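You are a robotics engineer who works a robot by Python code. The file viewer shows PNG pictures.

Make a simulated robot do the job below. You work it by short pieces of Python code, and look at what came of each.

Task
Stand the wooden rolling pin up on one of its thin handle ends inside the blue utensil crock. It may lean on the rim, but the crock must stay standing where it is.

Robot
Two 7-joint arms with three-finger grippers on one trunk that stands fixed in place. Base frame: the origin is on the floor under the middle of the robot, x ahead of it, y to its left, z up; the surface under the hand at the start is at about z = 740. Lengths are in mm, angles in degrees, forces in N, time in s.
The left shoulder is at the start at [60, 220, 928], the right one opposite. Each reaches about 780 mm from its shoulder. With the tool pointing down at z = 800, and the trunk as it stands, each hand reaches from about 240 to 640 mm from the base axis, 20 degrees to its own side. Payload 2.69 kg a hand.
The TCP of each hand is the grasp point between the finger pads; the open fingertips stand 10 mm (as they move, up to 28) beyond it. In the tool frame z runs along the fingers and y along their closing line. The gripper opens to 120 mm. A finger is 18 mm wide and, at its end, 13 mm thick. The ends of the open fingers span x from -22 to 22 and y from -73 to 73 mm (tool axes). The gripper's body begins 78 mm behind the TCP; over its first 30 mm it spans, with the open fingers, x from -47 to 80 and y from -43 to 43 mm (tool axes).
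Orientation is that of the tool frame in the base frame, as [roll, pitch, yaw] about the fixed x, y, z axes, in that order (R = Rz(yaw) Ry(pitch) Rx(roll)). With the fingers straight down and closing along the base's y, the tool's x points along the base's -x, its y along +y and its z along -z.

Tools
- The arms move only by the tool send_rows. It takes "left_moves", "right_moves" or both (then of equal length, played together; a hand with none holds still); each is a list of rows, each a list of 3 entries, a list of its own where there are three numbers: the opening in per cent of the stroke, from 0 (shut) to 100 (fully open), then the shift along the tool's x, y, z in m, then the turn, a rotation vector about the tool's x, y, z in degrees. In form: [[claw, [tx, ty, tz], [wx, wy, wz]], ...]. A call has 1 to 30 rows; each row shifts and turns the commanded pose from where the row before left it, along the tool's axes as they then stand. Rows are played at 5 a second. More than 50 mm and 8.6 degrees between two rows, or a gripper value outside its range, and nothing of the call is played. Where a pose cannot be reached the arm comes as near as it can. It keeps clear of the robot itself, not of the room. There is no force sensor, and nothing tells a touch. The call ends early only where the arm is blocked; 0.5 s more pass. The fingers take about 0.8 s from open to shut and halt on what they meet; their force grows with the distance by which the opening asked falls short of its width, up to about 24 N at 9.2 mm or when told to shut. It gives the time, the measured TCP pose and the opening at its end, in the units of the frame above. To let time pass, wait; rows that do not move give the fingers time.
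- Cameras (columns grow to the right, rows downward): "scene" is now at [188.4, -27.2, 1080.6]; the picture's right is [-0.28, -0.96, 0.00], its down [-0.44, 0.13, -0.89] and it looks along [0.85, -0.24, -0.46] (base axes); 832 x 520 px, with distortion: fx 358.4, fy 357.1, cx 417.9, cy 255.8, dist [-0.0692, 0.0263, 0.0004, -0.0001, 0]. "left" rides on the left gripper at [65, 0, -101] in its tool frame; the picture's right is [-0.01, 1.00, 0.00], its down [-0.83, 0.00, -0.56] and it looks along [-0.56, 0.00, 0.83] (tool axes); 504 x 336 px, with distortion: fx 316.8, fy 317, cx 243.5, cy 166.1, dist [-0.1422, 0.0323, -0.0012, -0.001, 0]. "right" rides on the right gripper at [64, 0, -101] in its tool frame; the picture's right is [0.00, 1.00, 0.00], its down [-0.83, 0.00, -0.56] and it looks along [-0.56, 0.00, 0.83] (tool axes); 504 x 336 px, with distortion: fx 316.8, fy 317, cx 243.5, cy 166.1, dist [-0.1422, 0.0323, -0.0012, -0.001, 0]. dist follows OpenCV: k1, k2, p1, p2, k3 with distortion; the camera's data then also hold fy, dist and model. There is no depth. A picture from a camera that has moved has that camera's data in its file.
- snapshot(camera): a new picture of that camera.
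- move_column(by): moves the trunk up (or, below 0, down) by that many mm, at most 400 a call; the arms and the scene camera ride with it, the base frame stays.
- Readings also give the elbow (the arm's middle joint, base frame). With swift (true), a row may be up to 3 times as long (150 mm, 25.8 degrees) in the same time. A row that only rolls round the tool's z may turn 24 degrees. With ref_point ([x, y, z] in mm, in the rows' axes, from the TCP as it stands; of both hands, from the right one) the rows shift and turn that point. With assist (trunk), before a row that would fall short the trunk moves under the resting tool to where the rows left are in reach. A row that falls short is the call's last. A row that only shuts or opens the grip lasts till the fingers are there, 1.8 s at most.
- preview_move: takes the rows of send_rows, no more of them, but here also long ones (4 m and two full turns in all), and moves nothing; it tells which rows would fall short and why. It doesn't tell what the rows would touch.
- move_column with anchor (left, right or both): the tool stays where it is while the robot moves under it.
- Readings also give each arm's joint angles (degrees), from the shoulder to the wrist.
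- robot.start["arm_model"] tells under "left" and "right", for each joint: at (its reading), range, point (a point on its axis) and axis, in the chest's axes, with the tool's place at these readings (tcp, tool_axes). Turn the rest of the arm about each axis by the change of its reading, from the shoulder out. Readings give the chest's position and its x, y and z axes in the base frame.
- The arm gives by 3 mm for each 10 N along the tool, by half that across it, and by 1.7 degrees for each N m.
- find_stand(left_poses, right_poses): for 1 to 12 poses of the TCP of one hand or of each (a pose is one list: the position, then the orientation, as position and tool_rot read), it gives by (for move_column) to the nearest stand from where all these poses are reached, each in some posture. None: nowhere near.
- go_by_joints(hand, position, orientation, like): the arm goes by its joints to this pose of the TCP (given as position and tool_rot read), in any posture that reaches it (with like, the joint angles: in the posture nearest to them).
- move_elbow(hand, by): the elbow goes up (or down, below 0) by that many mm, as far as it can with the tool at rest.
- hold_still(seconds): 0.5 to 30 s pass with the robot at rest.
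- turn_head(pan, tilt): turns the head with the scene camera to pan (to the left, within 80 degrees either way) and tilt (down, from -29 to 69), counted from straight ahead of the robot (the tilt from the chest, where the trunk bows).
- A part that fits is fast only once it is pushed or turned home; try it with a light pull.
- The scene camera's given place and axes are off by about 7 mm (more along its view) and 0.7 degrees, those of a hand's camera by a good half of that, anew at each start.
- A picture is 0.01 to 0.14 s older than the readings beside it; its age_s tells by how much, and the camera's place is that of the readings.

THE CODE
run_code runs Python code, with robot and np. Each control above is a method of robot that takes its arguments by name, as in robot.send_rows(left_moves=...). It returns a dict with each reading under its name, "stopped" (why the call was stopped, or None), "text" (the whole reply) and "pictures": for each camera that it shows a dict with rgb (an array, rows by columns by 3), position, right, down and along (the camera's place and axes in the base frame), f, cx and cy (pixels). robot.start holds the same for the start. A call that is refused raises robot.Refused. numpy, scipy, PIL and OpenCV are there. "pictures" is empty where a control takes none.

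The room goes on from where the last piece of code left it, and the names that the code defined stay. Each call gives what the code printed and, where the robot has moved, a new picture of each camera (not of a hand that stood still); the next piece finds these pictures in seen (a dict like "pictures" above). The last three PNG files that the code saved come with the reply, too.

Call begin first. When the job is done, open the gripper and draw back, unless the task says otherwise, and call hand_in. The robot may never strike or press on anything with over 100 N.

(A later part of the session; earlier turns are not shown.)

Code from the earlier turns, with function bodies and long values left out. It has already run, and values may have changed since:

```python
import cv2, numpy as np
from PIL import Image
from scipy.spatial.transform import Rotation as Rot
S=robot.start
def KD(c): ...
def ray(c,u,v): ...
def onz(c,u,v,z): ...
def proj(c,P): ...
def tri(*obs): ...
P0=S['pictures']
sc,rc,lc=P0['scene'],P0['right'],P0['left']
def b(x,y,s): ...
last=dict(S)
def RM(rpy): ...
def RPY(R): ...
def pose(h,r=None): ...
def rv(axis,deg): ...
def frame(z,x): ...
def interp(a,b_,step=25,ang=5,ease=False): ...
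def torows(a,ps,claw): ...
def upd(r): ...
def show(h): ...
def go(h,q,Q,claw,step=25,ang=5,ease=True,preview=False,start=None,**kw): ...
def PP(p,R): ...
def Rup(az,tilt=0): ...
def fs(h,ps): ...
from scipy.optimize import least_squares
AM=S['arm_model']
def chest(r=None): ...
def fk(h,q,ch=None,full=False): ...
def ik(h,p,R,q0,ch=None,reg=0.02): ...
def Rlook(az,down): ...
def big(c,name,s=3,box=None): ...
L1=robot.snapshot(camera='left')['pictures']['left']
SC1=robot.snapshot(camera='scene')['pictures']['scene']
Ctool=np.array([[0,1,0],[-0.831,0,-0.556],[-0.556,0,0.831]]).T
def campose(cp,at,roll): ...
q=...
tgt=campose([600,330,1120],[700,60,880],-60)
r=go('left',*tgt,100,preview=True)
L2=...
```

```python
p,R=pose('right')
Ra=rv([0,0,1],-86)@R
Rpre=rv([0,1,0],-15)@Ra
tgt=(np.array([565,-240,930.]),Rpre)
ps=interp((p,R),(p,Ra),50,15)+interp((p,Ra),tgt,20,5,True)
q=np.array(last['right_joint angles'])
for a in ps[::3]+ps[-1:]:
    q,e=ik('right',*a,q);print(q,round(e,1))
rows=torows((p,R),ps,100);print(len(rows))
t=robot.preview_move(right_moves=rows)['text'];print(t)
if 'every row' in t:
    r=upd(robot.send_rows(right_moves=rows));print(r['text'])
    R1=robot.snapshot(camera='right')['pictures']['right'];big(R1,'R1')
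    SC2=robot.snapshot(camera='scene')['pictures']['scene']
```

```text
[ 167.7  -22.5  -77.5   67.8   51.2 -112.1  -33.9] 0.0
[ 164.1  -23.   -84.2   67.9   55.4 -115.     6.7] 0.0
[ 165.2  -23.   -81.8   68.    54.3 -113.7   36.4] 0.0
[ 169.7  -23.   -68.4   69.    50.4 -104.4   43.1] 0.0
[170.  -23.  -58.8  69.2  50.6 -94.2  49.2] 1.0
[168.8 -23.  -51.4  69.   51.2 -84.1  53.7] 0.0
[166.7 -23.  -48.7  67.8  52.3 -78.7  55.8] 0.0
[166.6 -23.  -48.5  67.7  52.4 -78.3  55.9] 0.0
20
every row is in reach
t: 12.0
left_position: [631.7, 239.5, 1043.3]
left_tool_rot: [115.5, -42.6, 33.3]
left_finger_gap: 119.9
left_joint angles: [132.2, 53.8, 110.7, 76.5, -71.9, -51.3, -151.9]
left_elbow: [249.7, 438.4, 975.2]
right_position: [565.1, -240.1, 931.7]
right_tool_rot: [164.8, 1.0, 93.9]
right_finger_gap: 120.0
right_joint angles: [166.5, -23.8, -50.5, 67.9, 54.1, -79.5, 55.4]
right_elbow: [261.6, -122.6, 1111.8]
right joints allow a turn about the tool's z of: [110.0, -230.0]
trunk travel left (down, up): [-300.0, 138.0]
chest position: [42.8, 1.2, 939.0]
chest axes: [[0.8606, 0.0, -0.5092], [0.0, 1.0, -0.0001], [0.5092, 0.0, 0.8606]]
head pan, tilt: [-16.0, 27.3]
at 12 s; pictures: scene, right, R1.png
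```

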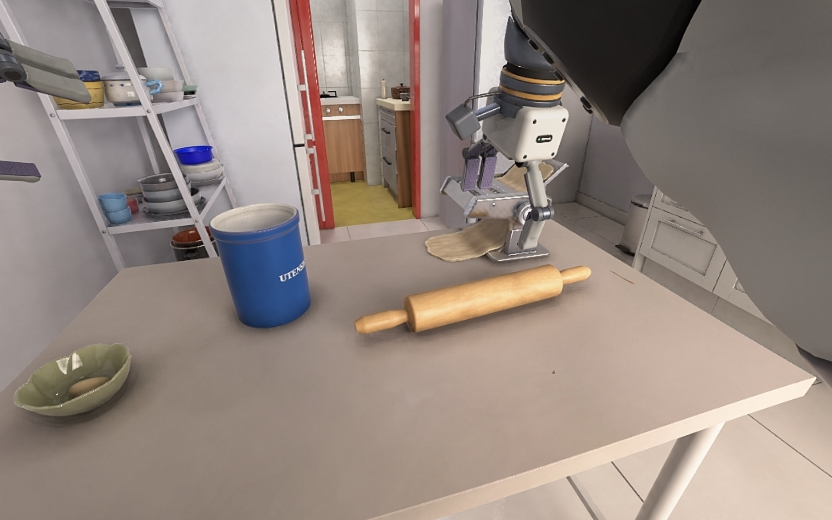

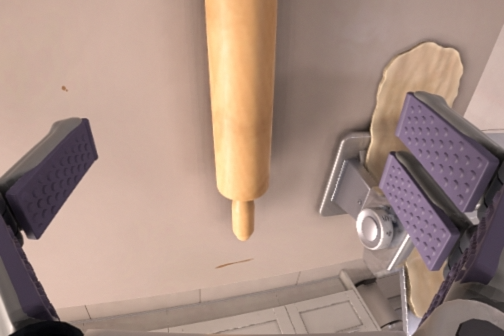

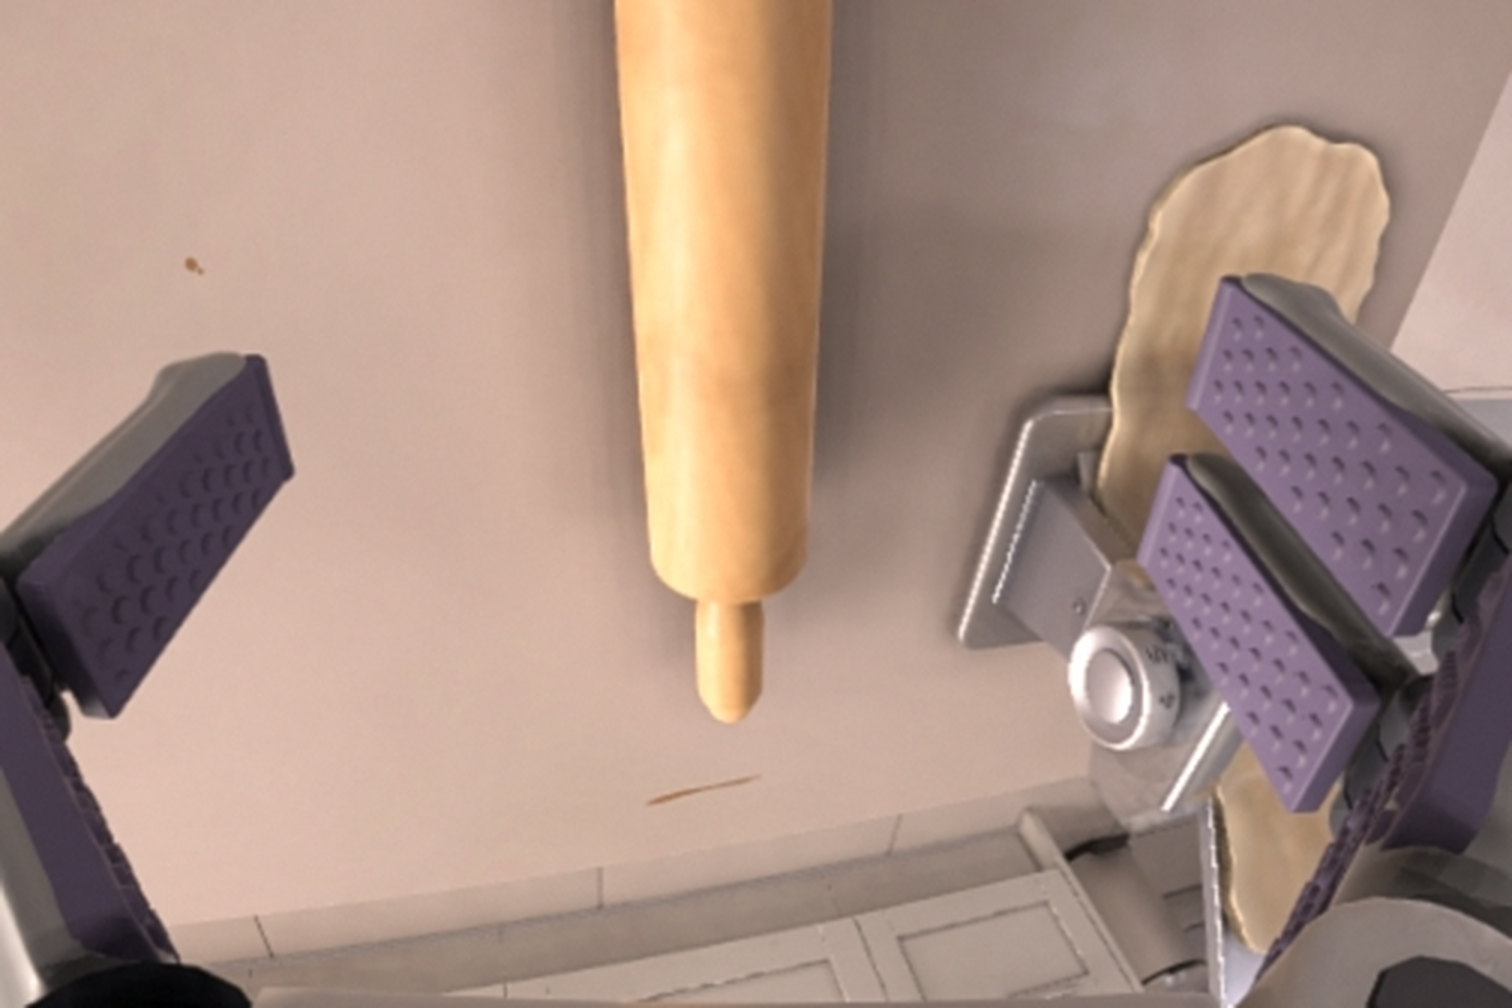

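```python
from scipy.ndimage import map_coordinates, gaussian_filter
views={'sc':(sc,'scene',None),'SC1':(SC1,'scene',None),'SC2':(SC2,'scene',None),'rc':(rc,'right',None),'R1':(R1,'right',None),'lc':(lc,'left',None),'L1':(L1,'left',None),'L2':(L2,'left',None)}
def chroma(c,kind):
    a=c['rgb'].astype(float)+1
    if kind=='pin': return (a[...,0]-a[...,2])/a.sum(2)
    if kind=='blue': return (a[...,2]-a[...,0])/a.sum(2)
    return a.mean(2)/255
def snap(c,kind,p0,p1,n=6,w=3.5):
    # points on the straight edge p0-p1, refined across it
    I=gaussian_filter(chroma(c,kind),0.6);p0,p1=np.array(p0),np.array(p1);d=(p1-p0)/np.linalg.norm(p1-p0);nn=np.array([-d[1],d[0]]);out=[]
    for t in np.linspace(0,1,n):
        p=p0+(p1-p0)*t;s=np.arange(-w,w+.01,.1)
        v=np.mean([map_coordinates(I,[p[1]+s*nn[1]+k*d[1],p[0]+s*nn[0]+k*d[0]],order=3,mode='nearest') for k in(-1,0,1)],0)
        out.append(p+nn*s[np.argmax(abs(np.gradient(v)))])
    return out
b3=lambda x,y:b(x,y,3);b2=lambda x,y:b(x,y,2)
b6=lambda x,y:(180+b(x,y,6)[0],180+b(x,y,6)[1])
pts={'crumb':[('sc',b2(1106,744)),('rc',b3(777,136)),('R1',b3(191,265))],
's1':[('sc',b2(1220,542)),('R1',b3(760,777)),('L2',b3(1085,592))],
's2':[('sc',b2(1268,568)),('R1',b3(647,803)),('L2',b3(1106,642))],
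'knob':[('sc',b2(1058,429)),('rc',b3(506,806)),('R1',b3(1104,686))],
'screw':[('sc',b2(1046,464)),('rc',b3(519,758)),('R1',b3(1078,606))],
'screw2':[('sc',b2(987,409)),('rc',b3(650,867))],
'cFL':[('sc',b2(243,538)),('L1',b3(100,313))],
'cFR':[('sc',b2(1098,437)),('rc',b3(296,862))],
'tipL':[('sc',b2(714,654)),('lc',b3(428,535)),('L1',b3(1127,731)),('L2',b3(790,763))]}
ontable=['crumb','s1','s2','cFL','cFR']
fing={'right':[b3(262,356),b3(293,473),b3(1222,278),b3(1188,403),b3(1172,456),b3(1138,559)],
      'left':[b3(336,361),b3(364,468),b3(1203,272),b3(1175,388),b3(1160,436),b3(1134,532)]}
F0=np.array([[9,-60,10],[-9,-60,10],[22,60,10],[4,60,10],[-4,60,10],[-22,60,10.]])
barrel=[]
for v,a,c_ in [('rc',b3(570,451),b3(1080,415)),('rc',b3(570,568),b3(1080,537)),('R1',b3(617,20),b3(650,530)),('R1',b3(832,20),b3(808,530)),('sc',b2(840,586),b2(1085,531)),('sc',b2(850,659),b2(1100,594)),('L2',b3(880,668),b3(1020,609)),('L2',b3(920,748),b3(1065,666))]:
    barrel+=[(v,p) for p in snap(views[v][0],'pin',a,c_)]
wall=[]
for v,a,c_ in [('SC1',b6(228,420),b6(335,790)),('SC1',b6(718,310),b6(782,690)),('lc',b3(588,690),b3(567,825)),('lc',b3(796,690),b3(808,825)),('L2',b3(440,474),b3(565,362)),('L2',b3(575,672),b3(720,601))]:
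    wall+=[(v,p) for p in snap(views[v][0],'blue',a,c_,4)]
rim=[('L1',b3(*p)) for p in [(790,243),(700,264),(635,325),(605,410),(625,490),(690,555),(790,583),(890,562),(960,500),(982,420),(955,330),(885,266)]]
rim+=[('L2',b3(*p)) for p in [(665,288),(620,315),(604,370),(620,450),(670,525),(740,567),(800,568),(836,520),(836,460),(800,375),(730,308)]]
rim+=[('SC1',b6(*p)) for p in [(182,262),(230,303),(370,316),(520,295),(640,250),(698,185),(650,148),(530,138),(380,160),(250,205)]]
floor_=[('L1',b3(*p)) for p in [(668,515),(690,475),(730,450),(775,442),(825,455),(865,490),(886,535)]]
edges={'far':[('L1',b3(*p)) for p in [(200,288),(415,231),(755,152),(1098,87),(1280,57)]]+[('L2',b3(*p)) for p in [(10,88),(283,147),(593,220),(792,272)]]+[('rc',b3(*p)) for p in [(760,878),(1035,874),(1300,864)]]+[('sc',b2(*p)) for p in [(430,514),(640,488),(850,463)]]+[('R1',b3(1480,130)),('R1',b3(1400,330))],
'right':[('rc',b3(*p)) for p in [(45,208),(110,400),(230,710)]]+[('R1',b3(*p)) for p in [(258,915),(600,868),(900,814)]]+[('sc',b2(*p)) for p in [(1630,756),(1430,636),(1262,536)]]+[('L2',b3(*p)) for p in [(1130,650),(1190,825)]],
'near':[('sc',b2(1630,756)),('sc',b2(740,1038)),('lc',b3(1474,4)),('lc',b3(60,3))],
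'left':[('lc',b3(1474,4)),('lc',b3(1372,325)),('L1',b3(100,313)),('L1',b3(100,500)),('sc',b2(243,538)),('sc',b2(5,778))]}
def corr(c,o):
    C=np.stack([c['right'],c['down'],c['along']],1);C=Rot.from_matrix(C).as_matrix();d=dict(c)
    d['position']=c['position']+C@o[:3];C2=C@Rot.from_rotvec(o[3:],degrees=True).as_matrix()
    d['right'],d['down'],d['along']=C2.T;return d
def toolcam(h):
    c=P0[h];p,R=pose(h,S);d=dict(c);d['position']=R.T@(c['position']-p)
    for k in('right','down','along'): d[k]=R.T@c[k]
    return d
TC={h:toolcam(h) for h in('left','right')}
names=list(pts)
x0=np.r_[np.zeros(18),740,0,355,940,-602,385, 597,-50,621,-467,27, 712,72,905,62,58,50,752, F0.ravel(),np.concatenate([tri(*[(views[v][0],*p) for v,p in pts[n]])[0] for n in names])]
def unpack(x):
    off={'scene':x[0:6],'left':x[6:12],'right':x[12:18]}
    return off,x[18:24],x[24:29],x[29:36],x[36:54].reshape(6,3),dict(zip(names,x[54:].reshape(-1,3)))
def res(x,det=False):
    off,tb,pin,cr,F,PT=unpack(x);V={k:corr(c,off[h]) for k,(c,h,_) in views.items()};o={}
    o['prior']=np.r_[off['scene']/[5,5,9,.6,.6,.6],off['left']/[3,3,6,.4,.4,.4],off['right']/[3,3,6,.4,.4,.4],(F-F0).ravel()/1.0,(tb[0]-740)/5,(cr[6]-tb[0]-10)/10]
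    o['pts']=np.concatenate([(proj(V[v],PT[n])[0]-p)/0.8 for n in names for v,p in pts[n]])
    o['ont']=np.array([(PT[n][2]-tb[0])/.5 for n in ontable])
    o['fing']=np.concatenate([(proj(corr(TC[h],off[h]),F)-np.array(fing[h])).ravel()/1. for h in fing])
    A=np.r_[pin[:2],tb[0]+pin[4]];B=np.r_[pin[2:4],tb[0]+pin[4]];u=(B-A)/np.linalg.norm(B-A)
    o['tip']=np.r_[(PT['tipL']-A)/.7,(pin[3]+467)]
    l=[]
    for v,p in barrel:
        c,d=ray(V[v],*p);n=np.cross(d,u);n/=np.linalg.norm(n);l.append((abs(n@(A-c))-pin[4])/1.5)
    o['barrel']=np.array(l);l=[]
    for v,p in wall:
        c,d=ray(V[v],*p);n=np.cross(d,[0,0,1]);n/=np.linalg.norm(n);l.append((abs(n@(np.r_[cr[:2],0]-c))-cr[4])/1.5)
    o['wall']=np.array(l)
    o['rim']=np.array([(np.linalg.norm(onz(V[v],*p,cr[2])[:2]-cr[:2])-cr[3])/(4 if v=='SC1' else 1.5) for v,p in rim])
    o['floor']=np.array([(np.linalg.norm(onz(V[v],*p,cr[6])[:2]-cr[:2])-cr[5])/1.5 for v,p in floor_])
    Rz=rv([0,0,1],tb[1]);l=[]
    for k,ax,val in(('near',0,tb[2]),('far',0,tb[3]),('right',1,tb[4]),('left',1,tb[5])):
        l+=[((Rz.T@onz(V[v],*p,tb[0]))[ax]-val)/3 for v,p in edges[k]]
    o['edges']=np.array(l)
    return o if det else np.concatenate(list(o.values()))
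sol=least_squares(res,x0,loss='soft_l1',max_nfev=40,x_scale='jac')
OFF,tb,pin,cr,F,PT=unpack(sol.x)
np.set_printoptions(precision=2,suppress=True,linewidth=160)
print(OFF,'\ntable',tb,'\npin',pin,'\ncrock',cr,'\n',F,PT)
for k,v in res(sol.x,True).items(): print(k,np.sqrt(np.mean(v**2)).round(2),abs(v).max().round(2))
sd=np.sqrt(np.diag(np.linalg.inv(sol.jac.T@sol.jac)));print(sd[:36])
```

```text
{'scene': array([-3.15,  1.72, -9.86,  0.09, -0.13,  0.42]), 'left': array([-6.89,  2.3 , -8.68, -0.51,  0.53,  0.19]), 'right': array([ 0.08,  2.44,  5.39, -0.2 ,  0.26, -0.24])} 
table [ 737.51   -0.23  351.93  951.22 -599.72  402.93] 
pin [ 590.04  -45.95  627.49 -467.     27.87] 
crock [716.91  75.92 900.07  59.66  58.32  52.38 749.91] 
 [[  9.19 -60.06  10.1 ]
 [ -8.74 -60.05  10.1 ]
 [ 21.76  60.64   9.62]
 [  4.05  60.9    9.64]
 [ -4.09  60.71   9.58]
 [-22.    60.66   9.69]] {'crumb': array([ 458.11, -281.81,  737.61]), 's1': array([ 657.28, -550.37,  737.52]), 's2': array([ 602.03, -556.64,  737.54]), 'knob': array([ 739.95, -403.36,  840.34]), 'screw': array([ 758.39, -407.14,  795.35]), 'screw2': array([ 757.93, -334.3 ,  861.76]), 'cFL': array([951.14, 398.77, 737.5 ]), 'cFR': array([ 945.38, -603.96,  737.5 ]), 'tipL': array([590.22, -45.94, 765.48])}
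prior 0.72 2.3
pts 0.6 1.51
ont 0.09 0.19
fing 0.3 0.76
tip 0.15 0.25
barrel 1.86 5.66
wall 0.39 1.44
rim 0.49 1.26
floor 0.31 0.53
edges 0.58 1.72
[2.1  1.72 1.19 0.16 0.17 0.09 0.65 0.58 1.04 0.1  0.1  0.14 0.7  0.57 0.96 0.11 0.14 0.14 1.22 0.19 1.84 1.82 2.6  3.1  0.95 1.31 1.01 1.   0.28 0.72 0.48
 0.78 0.42 0.36 1.79 5.35]
at 12 s; pictures: none, as the robot has not moved
```

```python
print((res(sol.x,True)['barrel']*1.5).reshape(-1,6))
from PIL import ImageDraw
def overlay(c,name,s=3,px=(),lines=(),box=None):
    im=Image.fromarray(c['rgb']);im=im.resize((im.width*s,im.height*s),Image.LANCZOS);d=ImageDraw.Draw(im)
    f=lambda p:((p[0]+.5)*s-.5,(p[1]+.5)*s-.5)
    for p in px:
        x,y=f(p);d.ellipse([x-2,y-2,x+2,y+2],fill='red')
    for L in lines: d.line([f(p) for p in proj(c,np.array(L))],fill='lime',width=1)
    if box: im=im.crop([k*s for k in box])
    im.save(name+'.png')
for v,s,box in(('rc',4,(100,100,440,230)),('sc',5,(340,240,610,350)),('L2',6,(240,180,390,280))):
    overlay(views[v][0],'o_'+v,s,[p for w,p in barrel if w==v],box=box)
```

```text
[[ 0.86  1.03  0.87  1.34  1.08  1.04]
 [ 0.55 -0.43 -0.35 -0.17 -0.58 -0.47]
 [-0.03  0.06  0.31  0.41  0.12  0.52]
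 [ 0.84  0.68  0.4   0.54  0.11  0.96]
 [ 0.73  0.81  1.01  1.03  1.01  1.13]
 [ 0.58  0.58  0.51  0.83  0.92  0.92]
 [-1.32 -0.88 -1.06 -1.52 -1.62 -1.32]
 [-7.78 -8.06 -8.3  -8.48 -4.37 -7.72]]
at 12 s; pictures: o_rc.png, o_sc.png, o_L2.png
```

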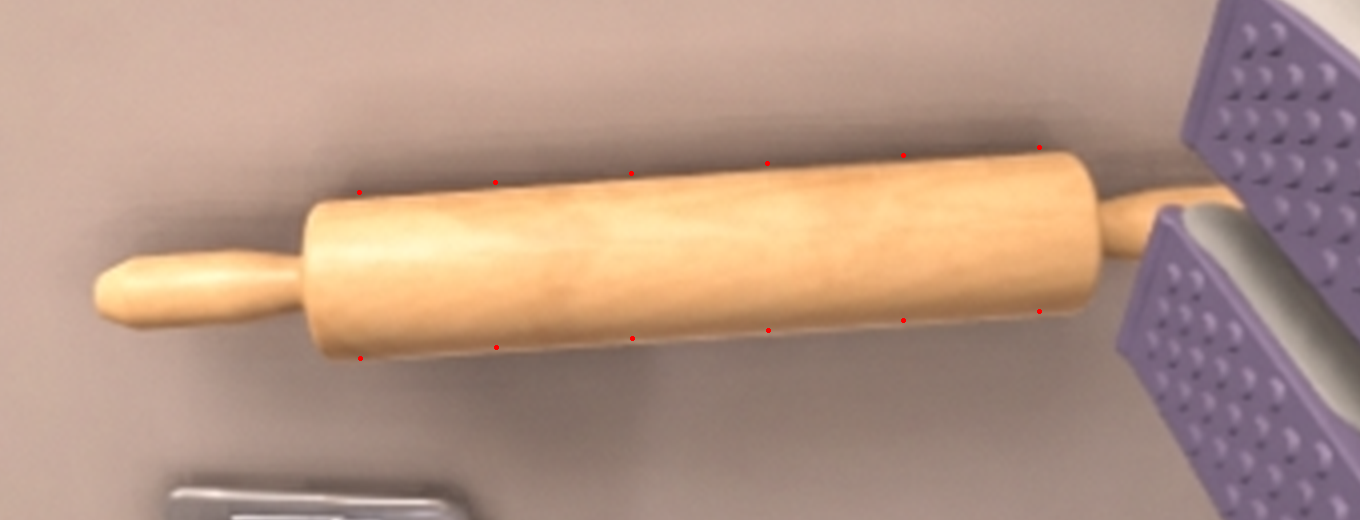

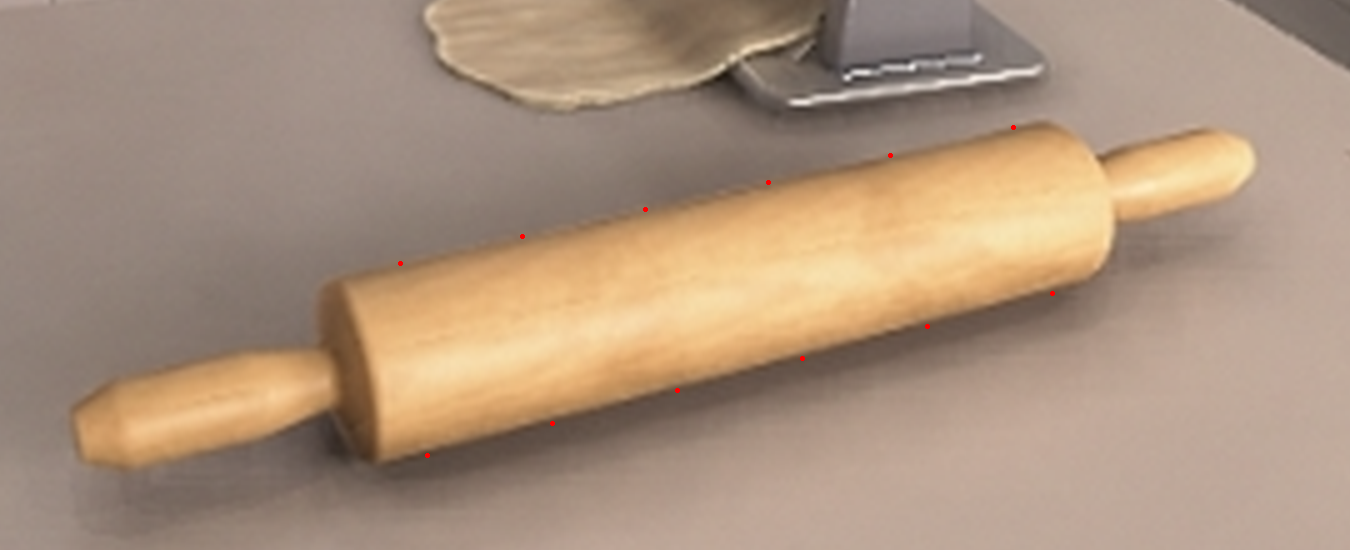

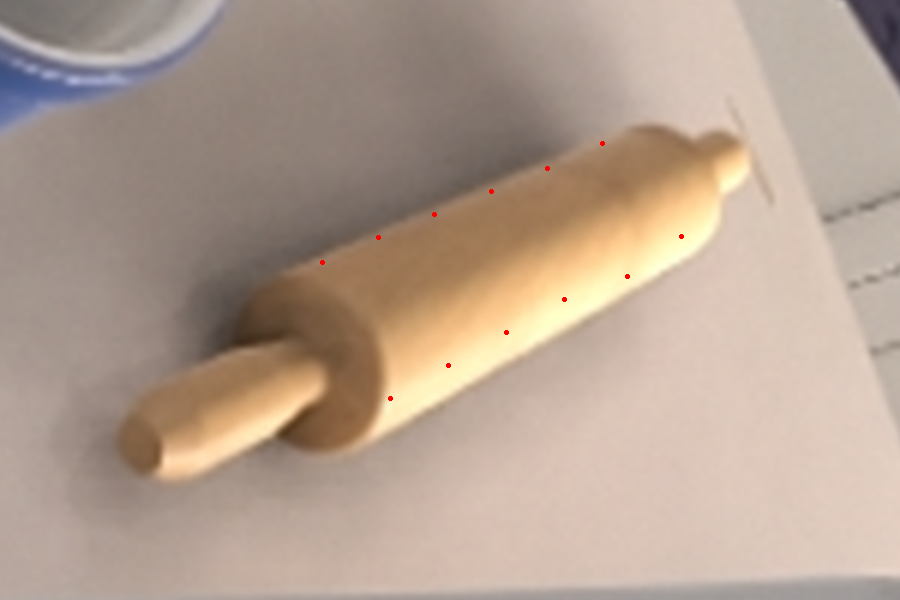

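```python
barrel=[]
for v,a,c_ in [('rc',b3(570,451),b3(1080,415)),('rc',b3(570,568),b3(1080,537)),('R1',b3(617,20),b3(650,530)),('R1',b3(832,20),b3(808,530)),('sc',b2(840,586),b2(1085,531)),('sc',b2(850,659),b2(1100,594)),('L2',b3(880,668),b3(1020,609)),('L2',b3(920,752),b3(1065,666))]:
    barrel+=[(v,p) for p in snap(views[v][0],'lum',a,c_,w=2)]
sol=least_squares(res,sol.x,loss='soft_l1',max_nfev=40,x_scale='jac')
OFF,tb,pin,cr,F,PT=unpack(sol.x)
print(OFF,'\ntable',tb,'\npin',pin,'\ncrock',cr);print((res(sol.x,True)['barrel']*1.5).reshape(-1,6).mean(1))
A=np.r_[pin[:2],tb[0]+pin[4]];B=np.r_[pin[2:4],tb[0]+pin[4]];u=(B-A)/np.linalg.norm(B-A)
def along(c,px,A,u):
    o,d=ray(c,*px);M=np.stack([u,-d],1);s=np.linalg.lstsq(M,o-A,rcond=None)[0];return s[0],np.linalg.norm(A+u*s[0]-o-d*s[1])
rcc=corr(rc,OFF['right']);R1c=corr(R1,OFF['right']);scc=corr(sc,OFF['scene'])
print('tipR',along(rcc,b3(372,521),A,u),along(R1c,b3(731,722),A,u),along(scc,b2(1181,543),A,u))
for px in [(548,451),(548,569),(1105,415),(1105,536),(405,491),(405,547),(522,492),(522,529)]: print(px,along(rcc,b3(*px),A,u))
for px in [(651,555),(807,555)]: print(px,along(R1c,b3(*px),A,u))
L1c=corr(L1,OFF['left'])
for px in [(633,415),(950,415),(615,415),(966,415),(790,285),(790,265)]: print(px,[np.linalg.norm(onz(L1c,*b3(*px),z)[:2]-cr[:2]).round(1) for z in (900,890,885)])
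```

```text
{'scene': array([-2.96,  0.95, -9.78,  0.05, -0.16,  0.41]), 'left': array([-6.51,  2.43, -8.31, -0.45,  0.45,  0.09]), 'right': array([ 0.08,  2.44,  5.53, -0.18,  0.3 , -0.32])} 
table [ 737.88   -0.15  351.96  950.8  -599.96  401.6 ] 
pin [ 590.79  -45.99  629.1  -467.     27.87] 
crock [717.09  76.03 900.21  59.58  58.31  52.28 750.64]
[ 0.3  -0.24  0.06  0.29 -1.22 -0.62  0.38  0.36]
tipR (np.float64(423.4731159322023), np.float64(0.8138640745509889)) (np.float64(430.24995461802615), np.float64(0.4099975703957674)) (np.float64(428.42025244171975), np.float64(1.4621945286869205))
(548, 451) (np.float64(335.5758435760577), np.float64(27.82069193239294))
(548, 569) (np.float64(339.26260215258685), np.float64(26.63842930388189))
(1105, 415) (np.float64(78.75469995374633), np.float64(27.34429733685661))
(1105, 536) (np.float64(82.4597971795802), np.float64(28.100151457631608))
(405, 491) (np.float64(405.9103754901199), np.float64(13.9158660179134))
(405, 547) (np.float64(407.776764578109), np.float64(12.430696926174797))
(522, 492) (np.float64(349.4639072413399), np.float64(9.734205745002642))
(522, 529) (np.float64(350.64468439982676), np.float64(7.410756765220836))
(651, 555) (np.float64(338.8741260277428), np.float64(27.55991748240571))
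(807, 555) (np.float64(339.5428702689978), np.float64(28.129571471766486))
(633, 415) [np.float64(52.0), np.float64(52.8), np.float64(53.4)]
(950, 415) [np.float64(48.4), np.float64(50.8), np.float64(52.2)]
(615, 415) [np.float64(57.6), np.float64(58.7), np.float64(59.3)]
(966, 415) [np.float64(53.6), np.float64(56.2), np.float64(57.6)]
(790, 285) [np.float64(42.7), np.float64(49.4), np.float64(52.7)]
(790, 265) [np.float64(50.7), np.float64(57.6), np.float64(61.1)]
at 12 s; pictures: none, as the robot has not moved
```

```python
TZ=tb[0];CC=cr[:2].copy();RIM=cr[2]
SB=231;DZ=8   # bottom tip is at tool (-SB,0,DZ)
def inpose(tip,tau,a,az):
    # pin's top leans by tau toward azimuth a; tool z has about azimuth az
    t,a,az=np.radians([tau,a,az]);x=np.array([np.sin(t)*np.cos(a),np.sin(t)*np.sin(a),np.cos(t)])
    h=np.array([np.cos(az),np.sin(az),0]);z=h+np.array([0,0,-(h@x)/x[2]]);R=frame(z,x)
    return np.array(tip,float)-R@np.array([-SB,0,DZ]),R
def dirv(a): return np.array([np.cos(np.radians(a)),np.sin(np.radians(a))])
upin=-u
Cg=A+u*190
def graspR(th): 
    R=frame([0,0,-1],upin);return rv(upin,-th)@R
Rg=graspR(10);Pg=Cg-Rg[:,2]*DZ;print(Pg,Rg)
lo,hi=np.array(AM['right']['range']).T
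def track(ways,q,verbose=False):
    worst=0
    for a,b_ in zip(ways[:-1],ways[1:]):
        for ps_ in interp(a,b_,70,16):
            q,e=ik('right',*ps_,q);worst=max(worst,e)
        if verbose: print(b_[0],q.round(),round(e,1),'elbow',fk('right',q,full=True)[2][3].round(),'wrist',fk('right',q,full=True)[2][5].round())
    return q,worst
q0=np.array(last['right_joint angles'])
lift=(np.array([575,-240,1000.]),graspR(35))
qL,w=track([pose('right'),(Pg,Rg),lift],q0,True)
for a in (120,150,180,210):
  for az in (15,35,55):
    ent=inpose(np.r_[CC,RIM+35],20,a,az);fin=inpose(np.r_[CC-38*dirv(a),753],25,a,az)
    q1,w1=track([lift,ent],qL);q2,w2=track([ent,fin],q1)
    print(a,az,q1.round(),round(w1,1),q2.round(),round(w2,1))
```

```text
[ 606.62 -235.33  773.63] [[-0.09  0.98  0.17]
 [ 1.    0.09  0.02]
 [ 0.    0.17 -0.98]]
[ 606.62 -235.33  773.63] [147. -20. -47.  60.  56. -68.  57.] 0.0 elbow [ 321. -141. 1036.] wrist [ 569. -239.  991.]
[ 575. -240. 1000.] [170. -23. -58.  70.  69. -76.  46.] 25.5 elbow [ 252. -127. 1130.] wrist [ 474. -269. 1190.]
120 15 [168. -23.  37.  44.  67.  27.  83.] 72.3 [154. -21.  34.  66.  23.  49. 120.] 0.0
120 35 [170. -18.  24.  44.  49.  -7. 108.] 40.8 [146.   2.  57.  70.  -0.  25. 105.] 0.0
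120 55 [153. -21. -32.  12.  97. -47. 111.] 20.6 [155. -23.  -7.  51. 110. -44.  55.] 0.0
150 15 [163.  -6.  61.  68.  25.  49. 101.] 99.6 [143.  -9.  49.  75.  -1.  68. 119.] 0.0
150 35 [170.  -2.  42.  67. 164. -19. -27.] 64.4 [151.  -2.  40.  80. 160. -49. -41.] 6.6
150 55 [170. -23. -12.  50. 117. -50.  70.] 23.3 [158. -23.  -6.  69. 136. -59.  26.] 0.0
180 15 [ 111.   -6.  135.   80.  164.  -54. -134.] 105.1 [  86.   -2.  127.   79.  124.  -40. -105.] 0.0
180 35 [170.   6.  46.  81. 164. -34. -28.] 69.0 [146.   2.  39.  82. 151. -62. -30.] 0.0
180 55 [170. -23. -16.  61. 137. -62.  57.] 24.4 [153. -23.  -9.  72. 149. -75.  23.] 0.0
210 15 [ 104.   -8.  147.   84.  164.  -50. -137.] 91.5 [  76.   -9.  147.   82.  125.  -25. -111.] 0.0
210 35 [170. -23.  -8.  69. 161. -55.  41.] 53.0 [150.  -7.  21.  81. 156. -73.  -1.] 0.0
210 55 [170. -23. -20.  69. 146. -70.  60.] 16.3 [146. -22. -16.  68. 156. -84.  34.] 0.0
at 12 s; pictures: none, as the robot has not moved
```

```python
# fast FK
def mkfk(h):
    m=AM[h];ax=np.array(m['axis']);ax/=np.linalg.norm(ax,axis=1)[:,None];pt=np.array(m['point']);at=np.array(m['at'])
    Ks=[np.array([[0,-a[2],a[1]],[a[2],0,-a[0]],[-a[1],a[0],0]]) for a in ax];K2=[k@k for k in Ks]
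    tcp=np.array(m['tcp']);TA=Rot.from_matrix(np.array(m['tool_axes']).T).as_matrix();I=np.eye(3)
    def f(q,ch):
        T=ch[1];t=ch[0];P=[];Z=[];d=np.radians(q-at)
        for i in range(7):
            P.append(T@pt[i]+t);Z.append(T@ax[i]);Ri=I+np.sin(d[i])*Ks[i]+(1-np.cos(d[i]))*K2[i];t=t+T@(pt[i]-Ri@pt[i]);T=T@Ri
        p=T@tcp+t;P=np.array(P);Z=np.array(Z)
        return p,T@TA,np.r_[np.cross(Z,p-P).T*np.pi/180,5*Z.T],P
    return f
FK={h:mkfk(h) for h in('left','right')}
def ikf(h,p,R,q,ch=None,it=60,mid=0.0):
    ch=ch or chest();lo,hi=np.array(AM[h]['range']).T;q=np.clip(q,lo,hi).astype(float)
    for i in range(it):
        P,Q,J,_=FK[h](q,ch);e=np.r_[p-P,5*np.degrees(cv2.Rodrigues(R@Q.T)[0][:,0])]
        if np.linalg.norm(e)<.3 and i>3: break
        free=np.ones(7,bool)
        for k in range(3):
            Jf=J*free;Ji=Jf.T@np.linalg.inv(Jf@Jf.T+.05*np.eye(6));s=(2*q-lo-hi)/(hi-lo)
            dq=Ji@e+(np.diag(free*1.)-Ji@Jf)@(-mid*s**7)
            bad=((q<=lo)&(dq<0))|((q>=hi)&(dq>0))
            if not bad.any(): break
            free&=~bad
        q=np.clip(q+dq*min(1,15/abs(dq).max()),lo,hi)
    return q,np.linalg.norm(e)
rng=np.random.default_rng(0)
def sols(ps_,n=25,h='right',ch=None):
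    lo,hi=np.array(AM[h]['range']).T;out=[]
    for i in range(n):
        q,e=ikf(h,*ps_,rng.uniform(lo,hi),ch,mid=4)
        if e<1 and all(abs(q-o).max()>25 for o in out): out.append(q)
    return out
def lst(name,ps_):
    print(name,ps_[0])
    for q in sorted(sols(ps_),key=lambda q:q[2]): print('   ',q.round(),'margin',np.minimum(q-lo,hi-q).min().round(),'elbow',FK['right'](q,chest())[3][3].round())
lst('grasp',(Pg,Rg))
for a,az in((120,25),(150,30),(205,25),(180,45),(270,25)):
    lst(f'ent {a} {az}',inpose(np.r_[CC,RIM+30],22,a,az));lst(f'fin {a} {az}',inpose(np.r_[CC-38*dirv(a),753],25,a,az))
```

```text
grasp [ 606.62 -235.33  773.63]
    [ 113.  -23. -121.   60.  117. -102.   55.] margin 0.0 elbow [ 337. -128.  907.]
    [ 151.  -16.  -36.   60. -134.   64. -119.] margin 7.0 elbow [ 318. -157. 1051.]
    [154. -10. -24.  60.  31. -59.  67.] margin 13.0 elbow [ 316. -179. 1065.]
    [ 155.   -6.  -15.   60. -159.   57. -108.] margin 5.0 elbow [ 314. -197. 1072.]
    [156.  10.  14.  60. 161.  57. -87.] margin 3.0 elbow [ 312. -264. 1071.]
    [146.  25.  50.  60. 121.  69. -71.] margin 24.0 elbow [ 315. -324. 1027.]
    [143.  27.  56.  60. -65. -72. 111.] margin 27.0 elbow [ 316. -330. 1017.]
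    [114.  28. 118.  60.  68.  99. -68.] margin 16.0 elbow [ 328. -335.  913.]
    [ 113.   27.  122.   60. -115. -101.  111.] margin 14.0 elbow [ 329. -332.  906.]
ent 120 25 [ 666.57  147.6  1144.11]
    [ 170.  -18.   37.   49. -118.  -15.  -96.] margin 0.0 elbow [ 255. -113. 1119.]
    [169. -18.  37.  49.  62.  15.  84.] margin 1.0 elbow [ 256. -113. 1119.]
    [159. -10.  65.  50.  52.  27.  63.] margin 11.0 elbow [ 288. -144. 1096.]
    [145.  -7.  95.  50.  37.  38.  43.] margin 16.0 elbow [ 318. -154. 1050.]
    [131. -13. 127.  49.  19.  46.  22.] margin 10.0 elbow [ 331. -133.  997.]
fin 120 25 [680.03 124.29 962.03]
    [161. -22.  23.  71.  10.  37. 143.] margin 1.0 elbow [ 281. -100. 1080.]
    [142.  -1.  62.  71.   6.  41.  95.] margin 22.0 elbow [ 336. -187. 1020.]
    [103.  -3. 124.  71.  -5.  42.  30.] margin 20.0 elbow [ 340. -178.  855.]
ent 150 30 [ 635.36  115.38 1142.8 ]
    [170.  -2.  50.  74.  10.  31. 122.] margin 0.0 elbow [ 264. -187. 1136.]
    [113.  -9. 143.  74.   8.  47.  14.] margin 4.0 elbow [ 346. -158.  911.]
fin 150 30 [658.7  101.95 960.54]
    [148.  -2.  44.  80. -14.  54. 131.] margin 21.0 elbow [ 327. -189. 1045.]
    [143.   2.  52.  80. 163. -52. -58.] margin 1.0 elbow [ 336. -208. 1025.]
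    [118.  11.  91.  80. 156. -41. -95.] margin 8.0 elbow [ 351. -247.  914.]
    [ 95.   4. 124.  80. -20.  31.  45.] margin 23.0 elbow [ 330. -215.  817.]
    [ 83.  -8. 145.  80.  -8.  27.   8.] margin 2.0 elbow [ 301. -162.  773.]
ent 205 25 [ 631.94   36.33 1141.39]
    [123.  17. 113.  88.  -6.  44.  79.] margin 34.0 elbow [ 346. -277.  952.]
    [108.   6. 136.  88.  -4.  42.  50.] margin 11.0 elbow [ 349. -231.  884.]
fin 205 25 [656.48  47.77 958.98]
    [147.  -3.  34.  83. 163. -73. -20.] margin 1.0 elbow [ 330. -188. 1037.]
    [110.  16.  93.  83. 134. -48. -63.] margin 30.0 elbow [ 343. -272.  877.]
    [ 93.  11. 118.  83. 128. -34. -82.] margin 29.0 elbow [ 323. -251.  805.]
    [ 77.  -4. 147.  83. -41.  15.  59.] margin 0.0 elbow [ 284. -184.  744.]
ent 180 45 [ 625.11   70.6  1142.19]
    [157.  17.  64.  81. 148. -23. -38.] margin 13.0 elbow [ 297. -282. 1089.]
    [147.  20.  80.  81. -18.  18. 114.] margin 23.0 elbow [ 315. -295. 1051.]
    [127.  18. 112.  81.  24.  19.  47.] margin 35.0 elbow [ 342. -286.  970.]
    [112.   8. 138.  81.  39.  30.   7.] margin 9.0 elbow [ 351. -242.  906.]
fin 180 45 [652.09  70.66 959.85]
    [ 156.  -23.   -0.   79.  -21.   72. -169.] margin 0.0 elbow [ 296. -106. 1060.]
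    [156. -18.   6.  79. 155. -70.   6.] margin 5.0 elbow [ 303. -128. 1064.]
    [152.  -4.  24.  79. -37.  62. 171.] margin 1.0 elbow [ 322. -189. 1056.]
    [  94.   14.  125.   79.  159.   -7. -121.] margin 5.0 elbow [ 325. -265.  815.]
    [ 94.  13. 126.  79. -16.   6.  53.] margin 21.0 elbow [ 325. -264.  813.]
    [ 90.  11. 132.  79.  19.   6.  13.] margin 15.0 elbow [ 320. -253.  799.]
ent 270 25 [ 709.94  -13.83 1143.04]
    [170.   2.  30.  66. 163. -21.  15.] margin 0.0 elbow [ 269. -218. 1134.]
    [ 169.    4.   33.   67.  -15.   21. -170.] margin 1.0 elbow [ 271. -223. 1131.]
    [116.   6. 144.  66.  25.  39.  42.] margin 3.0 elbow [ 352. -231.  928.]
fin 270 25 [709.97  13.09 960.81]
    [ 158.  -22.   -1.   76.   -5.   54. -139.] margin 1.0 elbow [ 292. -109. 1069.]
    [141.  13.  54.  76. -22.  43. 166.] margin 6.0 elbow [ 338. -261. 1012.]
    [124.  19.  83.  76. 157. -36. -42.] margin 7.0 elbow [ 344. -287.  941.]
    [123.  19.  84.  76. -23.  35. 137.] margin 35.0 elbow [ 344. -288.  936.]
    [103.  16. 116.  76. 164. -28. -80.] margin 0.0 elbow [ 338. -273.  855.]
at 12 s; pictures: none, as the robot has not moved
```

```python
def ends(ps_): 
    p,R=ps_;return p+R@[-SB,0,DZ],p+R@[421-SB,0,DZ]
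aa,az=205,28
W1=(np.array([590,-235,900.]),graspR(22))
ent=inpose(np.r_[CC,RIM+35],22,aa,az);fin=inpose(np.r_[CC-38*dirv(aa),753],25,aa,az)
W3=(ent[0]+[-30,-130,0],ent[1])
ways=[(Pg,Rg),W1,W3,ent,fin]
q=np.array([146,25,50,60,121,69,-71.])
for a,b_ in zip(ways[:-1],ways[1:]):
    for ps_ in interp(a,b_,50,12):
        q,e=ikf('right',*ps_,q,mid=4);PJ=FK['right'](q,chest())[3]
        print(q.round(),round(e,1),'tcp',ps_[0].round(),'tip',ends(ps_)[0].round(),'top',ends(ps_)[1].round(),'el',PJ[3].round(),'wr',PJ[5].round())
    print()
qa=np.array(last['right_joint angles']);qb,e=ikf('right',*pose('right'),np.array([146,25,50,60,121,69,-71.]),mid=4);print(qb,e)
for t in np.linspace(0,1,9): print(FK['right'](qa+(qb-qa)*t,chest())[0].round())
```

```text
[152.  29.  51.  67. 119.  69. -67.] 0.0 tcp [ 601. -235.  816.] tip [ 624. -465.  808.] top [586. -46. 808.] el [ 297. -339. 1051.] wr [ 548. -240. 1030.]
[157.  31.  53.  71. 116.  70. -65.] 0.0 tcp [ 596. -235.  858.] tip [ 619. -465.  850.] top [581. -46. 850.] el [ 281. -351. 1069.] wr [ 528. -241. 1067.]
[161.  34.  56.  74. 114.  72. -63.] 0.0 tcp [ 590. -235.  900.] tip [ 614. -465.  893.] top [576. -46. 893.] el [ 266. -360. 1082.] wr [ 508. -243. 1104.]

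[160.  38.  62.  76. 115.  68. -58.] 0.0 tcp [ 591. -221.  925.] tip [ 608. -447.  877.] top [584. -33. 951.] el [ 256. -381. 1075.] wr [ 494. -261. 1118.]
[159.  43.  68.  79. 115.  64. -53.] 0.0 tcp [ 592. -207.  949.] tip [ 605. -421.  863.] top [ 589.  -26. 1008.] el [ 247. -399. 1065.] wr [ 480. -276. 1126.]
[158.  47.  73.  83. 115.  57. -47.] 0.0 tcp [ 594. -193.  974.] tip [ 606. -389.  852.] top [ 592.  -25. 1064.] el [ 239. -414. 1054.] wr [ 466. -287. 1127.]
[156.  51.  77.  87. 113.  50. -40.] 0.0 tcp [ 595. -179.  999.] tip [ 609. -350.  844.] top [ 592.  -30. 1117.] el [ 233. -426. 1042.] wr [ 453. -293. 1123.]
[154.  53.  80.  92. 110.  41. -32.] 0.0 tcp [ 596. -165. 1023.] tip [ 616. -306.  842.] top [ 590.  -40. 1166.] el [ 228. -435. 1032.] wr [ 442. -292. 1115.]
[153.  54.  81.  96. 104.  30. -20.] 0.0 tcp [ 597. -150. 1048.] tip [ 626. -258.  845.] top [ 585.  -53. 1211.] el [ 225. -440. 1026.] wr [ 432. -285. 1105.]
[154.  54.  78. 100.  87.  19.   4.] 0.0 tcp [ 598. -136. 1072.] tip [ 639. -208.  856.] top [ 577.  -69. 1249.] el [ 224. -440. 1029.] wr [ 426. -271. 1093.]
[143.  54.  90. 103.  50.  19.  40.] 0.0 tcp [ 600. -122. 1097.] tip [ 653. -156.  875.] top [ 567.  -86. 1281.] el [ 241. -436. 1004.] wr [ 421. -251. 1081.]
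[128.  49. 108. 105.  26.  27.  59.] 0.0 tcp [ 601. -108. 1122.] tip [ 670. -104.  901.] top [ 556. -104. 1307.] el [ 268. -421.  966.] wr [ 420. -223. 1071.]
[119.  41. 120. 105.   8.  34.  71.] 0.0 tcp [ 602.  -94. 1146.] tip [687. -54. 935.] top [ 544. -121. 1326.] el [ 296. -392.  936.] wr [ 422. -190. 1064.]

[120.  33. 118. 100.   4.  37.  73.] 0.0 tcp [ 612.  -51. 1146.] tip [697. -11. 935.] top [ 554.  -77. 1326.] el [ 318. -357.  939.] wr [ 432. -147. 1064.]
[121.  25. 116.  95.  -0.  39.  74.] 0.0 tcp [ 622.   -7. 1146.] tip [707.  33. 935.] top [ 564.  -34. 1326.] el [ 334. -320.  944.] wr [ 442. -103. 1064.]
[122.  17. 115.  88.  -4.  39.  75.] 0.0 tcp [ 632.   36. 1146.] tip [717.  76. 935.] top [ 574.    9. 1326.] el [ 345. -280.  949.] wr [ 452.  -60. 1064.]

[115.  17. 115.  89. -14.  38.  80.] 0.0 tcp [ 638.   39. 1100.] tip [726.  80. 890.] top [ 578.   11. 1278.] el [ 346. -280.  912.] wr [ 459.  -57. 1014.]
[108.  16. 115.  89. -26.  36.  85.] 0.0 tcp [ 644.   42. 1053.] tip [734.  84. 844.] top [ 582.   13. 1230.] el [ 342. -276.  876.] wr [466. -53. 965.]
[100.  15. 116.  87. -38.  34.  92.] 0.0 tcp [ 651.   45. 1006.] tip [743.  88. 798.] top [ 586.   15. 1182.] el [ 334. -269.  841.] wr [473. -50. 915.]
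[ 93.  13. 118.  82. -53.  30. 101.] 0.0 tcp [657.  47. 959.] tip [752.  92. 753.] top [ 590.   17. 1135.] el [ 323. -259.  808.] wr [480. -46. 866.]

[164.73  29.75  53.98  67.64 121.04  82.07 -66.31] 0.03526734558129607
[ 564. -238.  933.]
[ 639. -214.  917.]
[ 698. -201.  925.]
[ 735. -210.  943.]
[ 748. -236.  952.]
[ 734. -262.  943.]
[ 697. -272.  926.]
[ 639. -261.  917.]
[ 565. -240.  932.]
at 12 s; pictures: none, as the robot has not moved
```

```python
tgt=(np.array([520,-200,1000.]),graspR(22))
qa,e=ikf('right',*tgt,np.array(last['right_joint angles']));print(qa,e)
qb,e=ikf('right',*tgt,np.array([160,38,62,76,115,68,-58.]),mid=4);print(qb,e)
for t in np.linspace(0,1,9): print(FK['right'](qa+(qb-qa)*t,chest())[0].round())
r=go('right',*tgt,100,preview=True)
```

```text
[170.   -23.   -56.99  58.36  58.81 -92.69  58.15] 43.325070355493324
[168.67  34.76  70.29  79.22 113.07  88.87 -54.05] 0.05707517564595103
[ 550. -213. 1012.]
[ 631. -197.  989.]
[ 692. -186.  988.]
[ 730. -192.  995.]
[ 742. -208.  993.]
[ 725. -219.  980.]
[ 680. -216.  968.]
[ 610. -203.  973.]
[ 520. -200. 1000.]
right hand would fall short: row 2, 3, 4, 5, 6 (row 2: joint 1, 2 at its end (1 is at the shoulder); short by 12.0 mm and 1.0 degrees; another posture of the arm reaches the last pose; with assist the robot looks for a place from which the rows are in reach)
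at 12 s; pictures: scene
```

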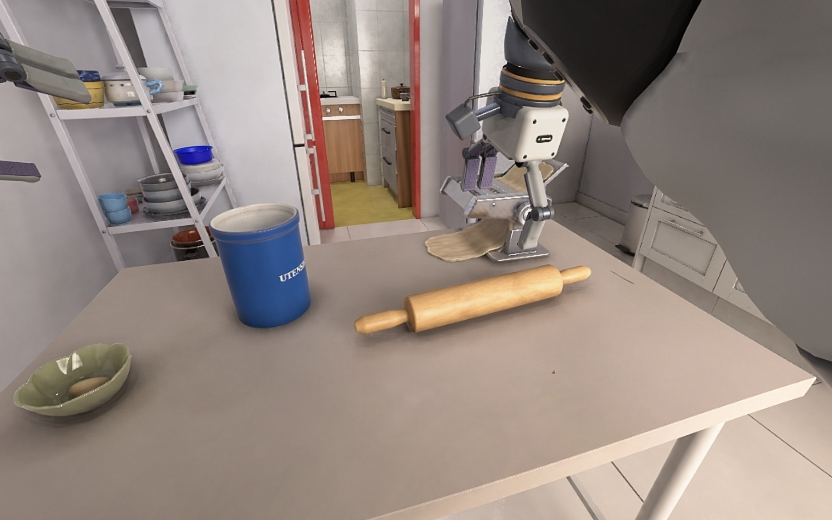

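```python
ok=False
for cand in ([575,-265,1005],[580,-280,1000],[580,-270,985]):
    t1=(np.array(cand,float),graspR(20))
    r=go('right',*t1,100,preview=True)
    if 'every row' in r['text']: ok=True;break
if ok:
    go('right',*t1,100)
    qa=np.array(last['right_joint angles'])
    for t in np.linspace(0,1,7): print(FK['right'](qa+(qb-qa)*t,chest())[0].round())
    pp=PP(*tgt)
    r=upd(robot.go_by_joints(hand='right',position=pp[0],orientation=pp[1],like=[float(x) for x in qb]));print(r['text'])
```

```text
every row is in reach
right [574.5, -262.8, 1005.2] [160.2, 0.2, 95.0] gap 120.0 j [169.0, -14.9, -51.9, 53.1, 51.7, -86.2, 58.0] el [262.9, -164.8, 1131.4] stop None
[ 574. -263. 1006.]
[ 673. -230.  992.]
[ 733. -223. 1009.]
[ 748. -240. 1011.]
[ 716. -245.  988.]
[ 637. -221.  975.]
[ 520. -200. 1000.]
t: 18.2
left_position: [631.7, 239.4, 1043.3]
left_tool_rot: [115.5, -42.6, 33.3]
left_finger_gap: 119.9
left_joint angles: [132.1, 53.8, 110.7, 76.6, -71.9, -51.2, -151.9]
left_elbow: [246.9, 441.7, 975.5]
right_position: [519.0, -199.2, 1000.1]
right_tool_rot: [157.9, -0.1, 95.3]
right_finger_gap: 120.0
right_joint angles: [168.3, 34.9, 71.0, 79.4, 112.7, 89.1, -53.8]
right_elbow: [236.4, -368.1, 1110.2]
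trunk travel left (down, up): [-300.0, 138.0]
chest position: [42.7, -0.6, 937.7]
chest axes: [[0.8611, 0.0, -0.5085], [0.0, 1.0, 0.0], [0.5085, 0.0, 0.8611]]
head pan, tilt: [-16.0, 27.3]
at 18 s; pictures: scene, right
```

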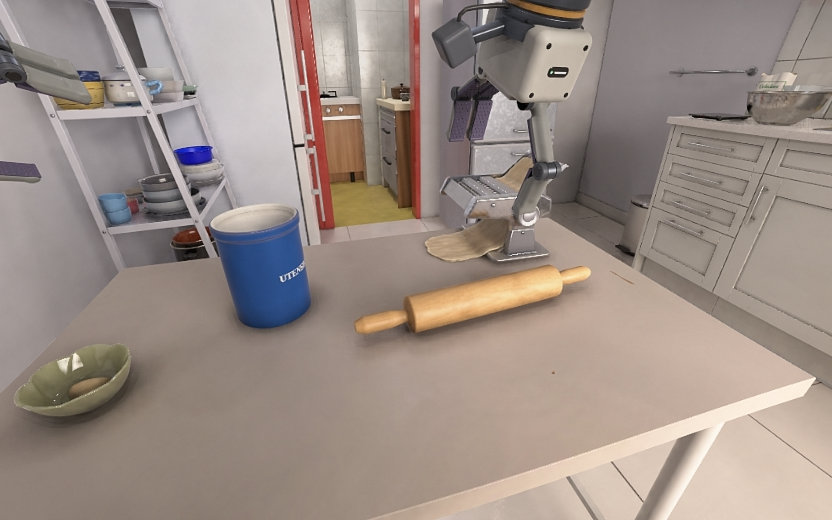

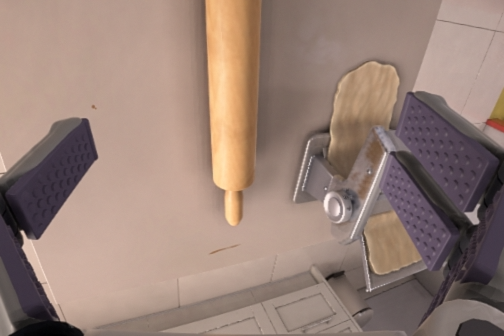

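```python
R2=robot.snapshot(camera='right')['pictures']['right']
DZ=10
Rg=graspR(9);Pg=Cg-Rg[:,2]*DZ;print(Pg)
pre=(Pg-Rg[:,2]*70,rv(upin,-3)@Rg)
ent=inpose(np.r_[CC,RIM+35],22,aa,az);fin=inpose(np.r_[CC-38*dirv(aa),753],25,aa,az);W3=(ent[0]+[-30,-130,0],ent[1])
rows=torows(pose('right'),[pre,(Pg,Rg),W1,W3,ent,fin],100)
print(robot.preview_move(right_moves=rows)['text'])
r=go('right',*pre,80,preview=True)
if 'every row' in r['text']:
    go('right',*pre,80)
    R3=robot.snapshot(camera='right')['pictures']['right']
    def pinlines(A,u,c):
        o=c['position'];n=np.cross(u,A-o);n/=np.linalg.norm(n);m=np.cross(n,u);dist=abs(m@(A-o));m*=np.sign(m@(o-A));k=27.8/dist;out=[]
        for sg in(1,-1): out.append([A+u*s+27.8*(sg*n*np.sqrt(1-k*k)+m*k) for s in np.linspace(80,340,30) if (A+u*s-o)@c['along']>60])
        out.append([A+u*s for s in np.linspace(0,421,60) if (A+u*s-o)@c['along']>60]);return [l for l in out if len(l)>1]
    c=corr(R3,OFF['right']);overlay(c,'R3',3,lines=pinlines(A,u,c))
```

```text
[ 606.45 -235.35  775.63]
every row is in reach
every row is in reach
right [597.1, -238.7, 844.6] [167.9, -0.1, 95.1] gap 96.2 j [143.8, 31.1, 73.6, 61.9, 104.4, 84.9, -66.2] el [304.5, -348.5, 1025.5] stop None
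at 21 s; pictures: scene, right, R3.png
```

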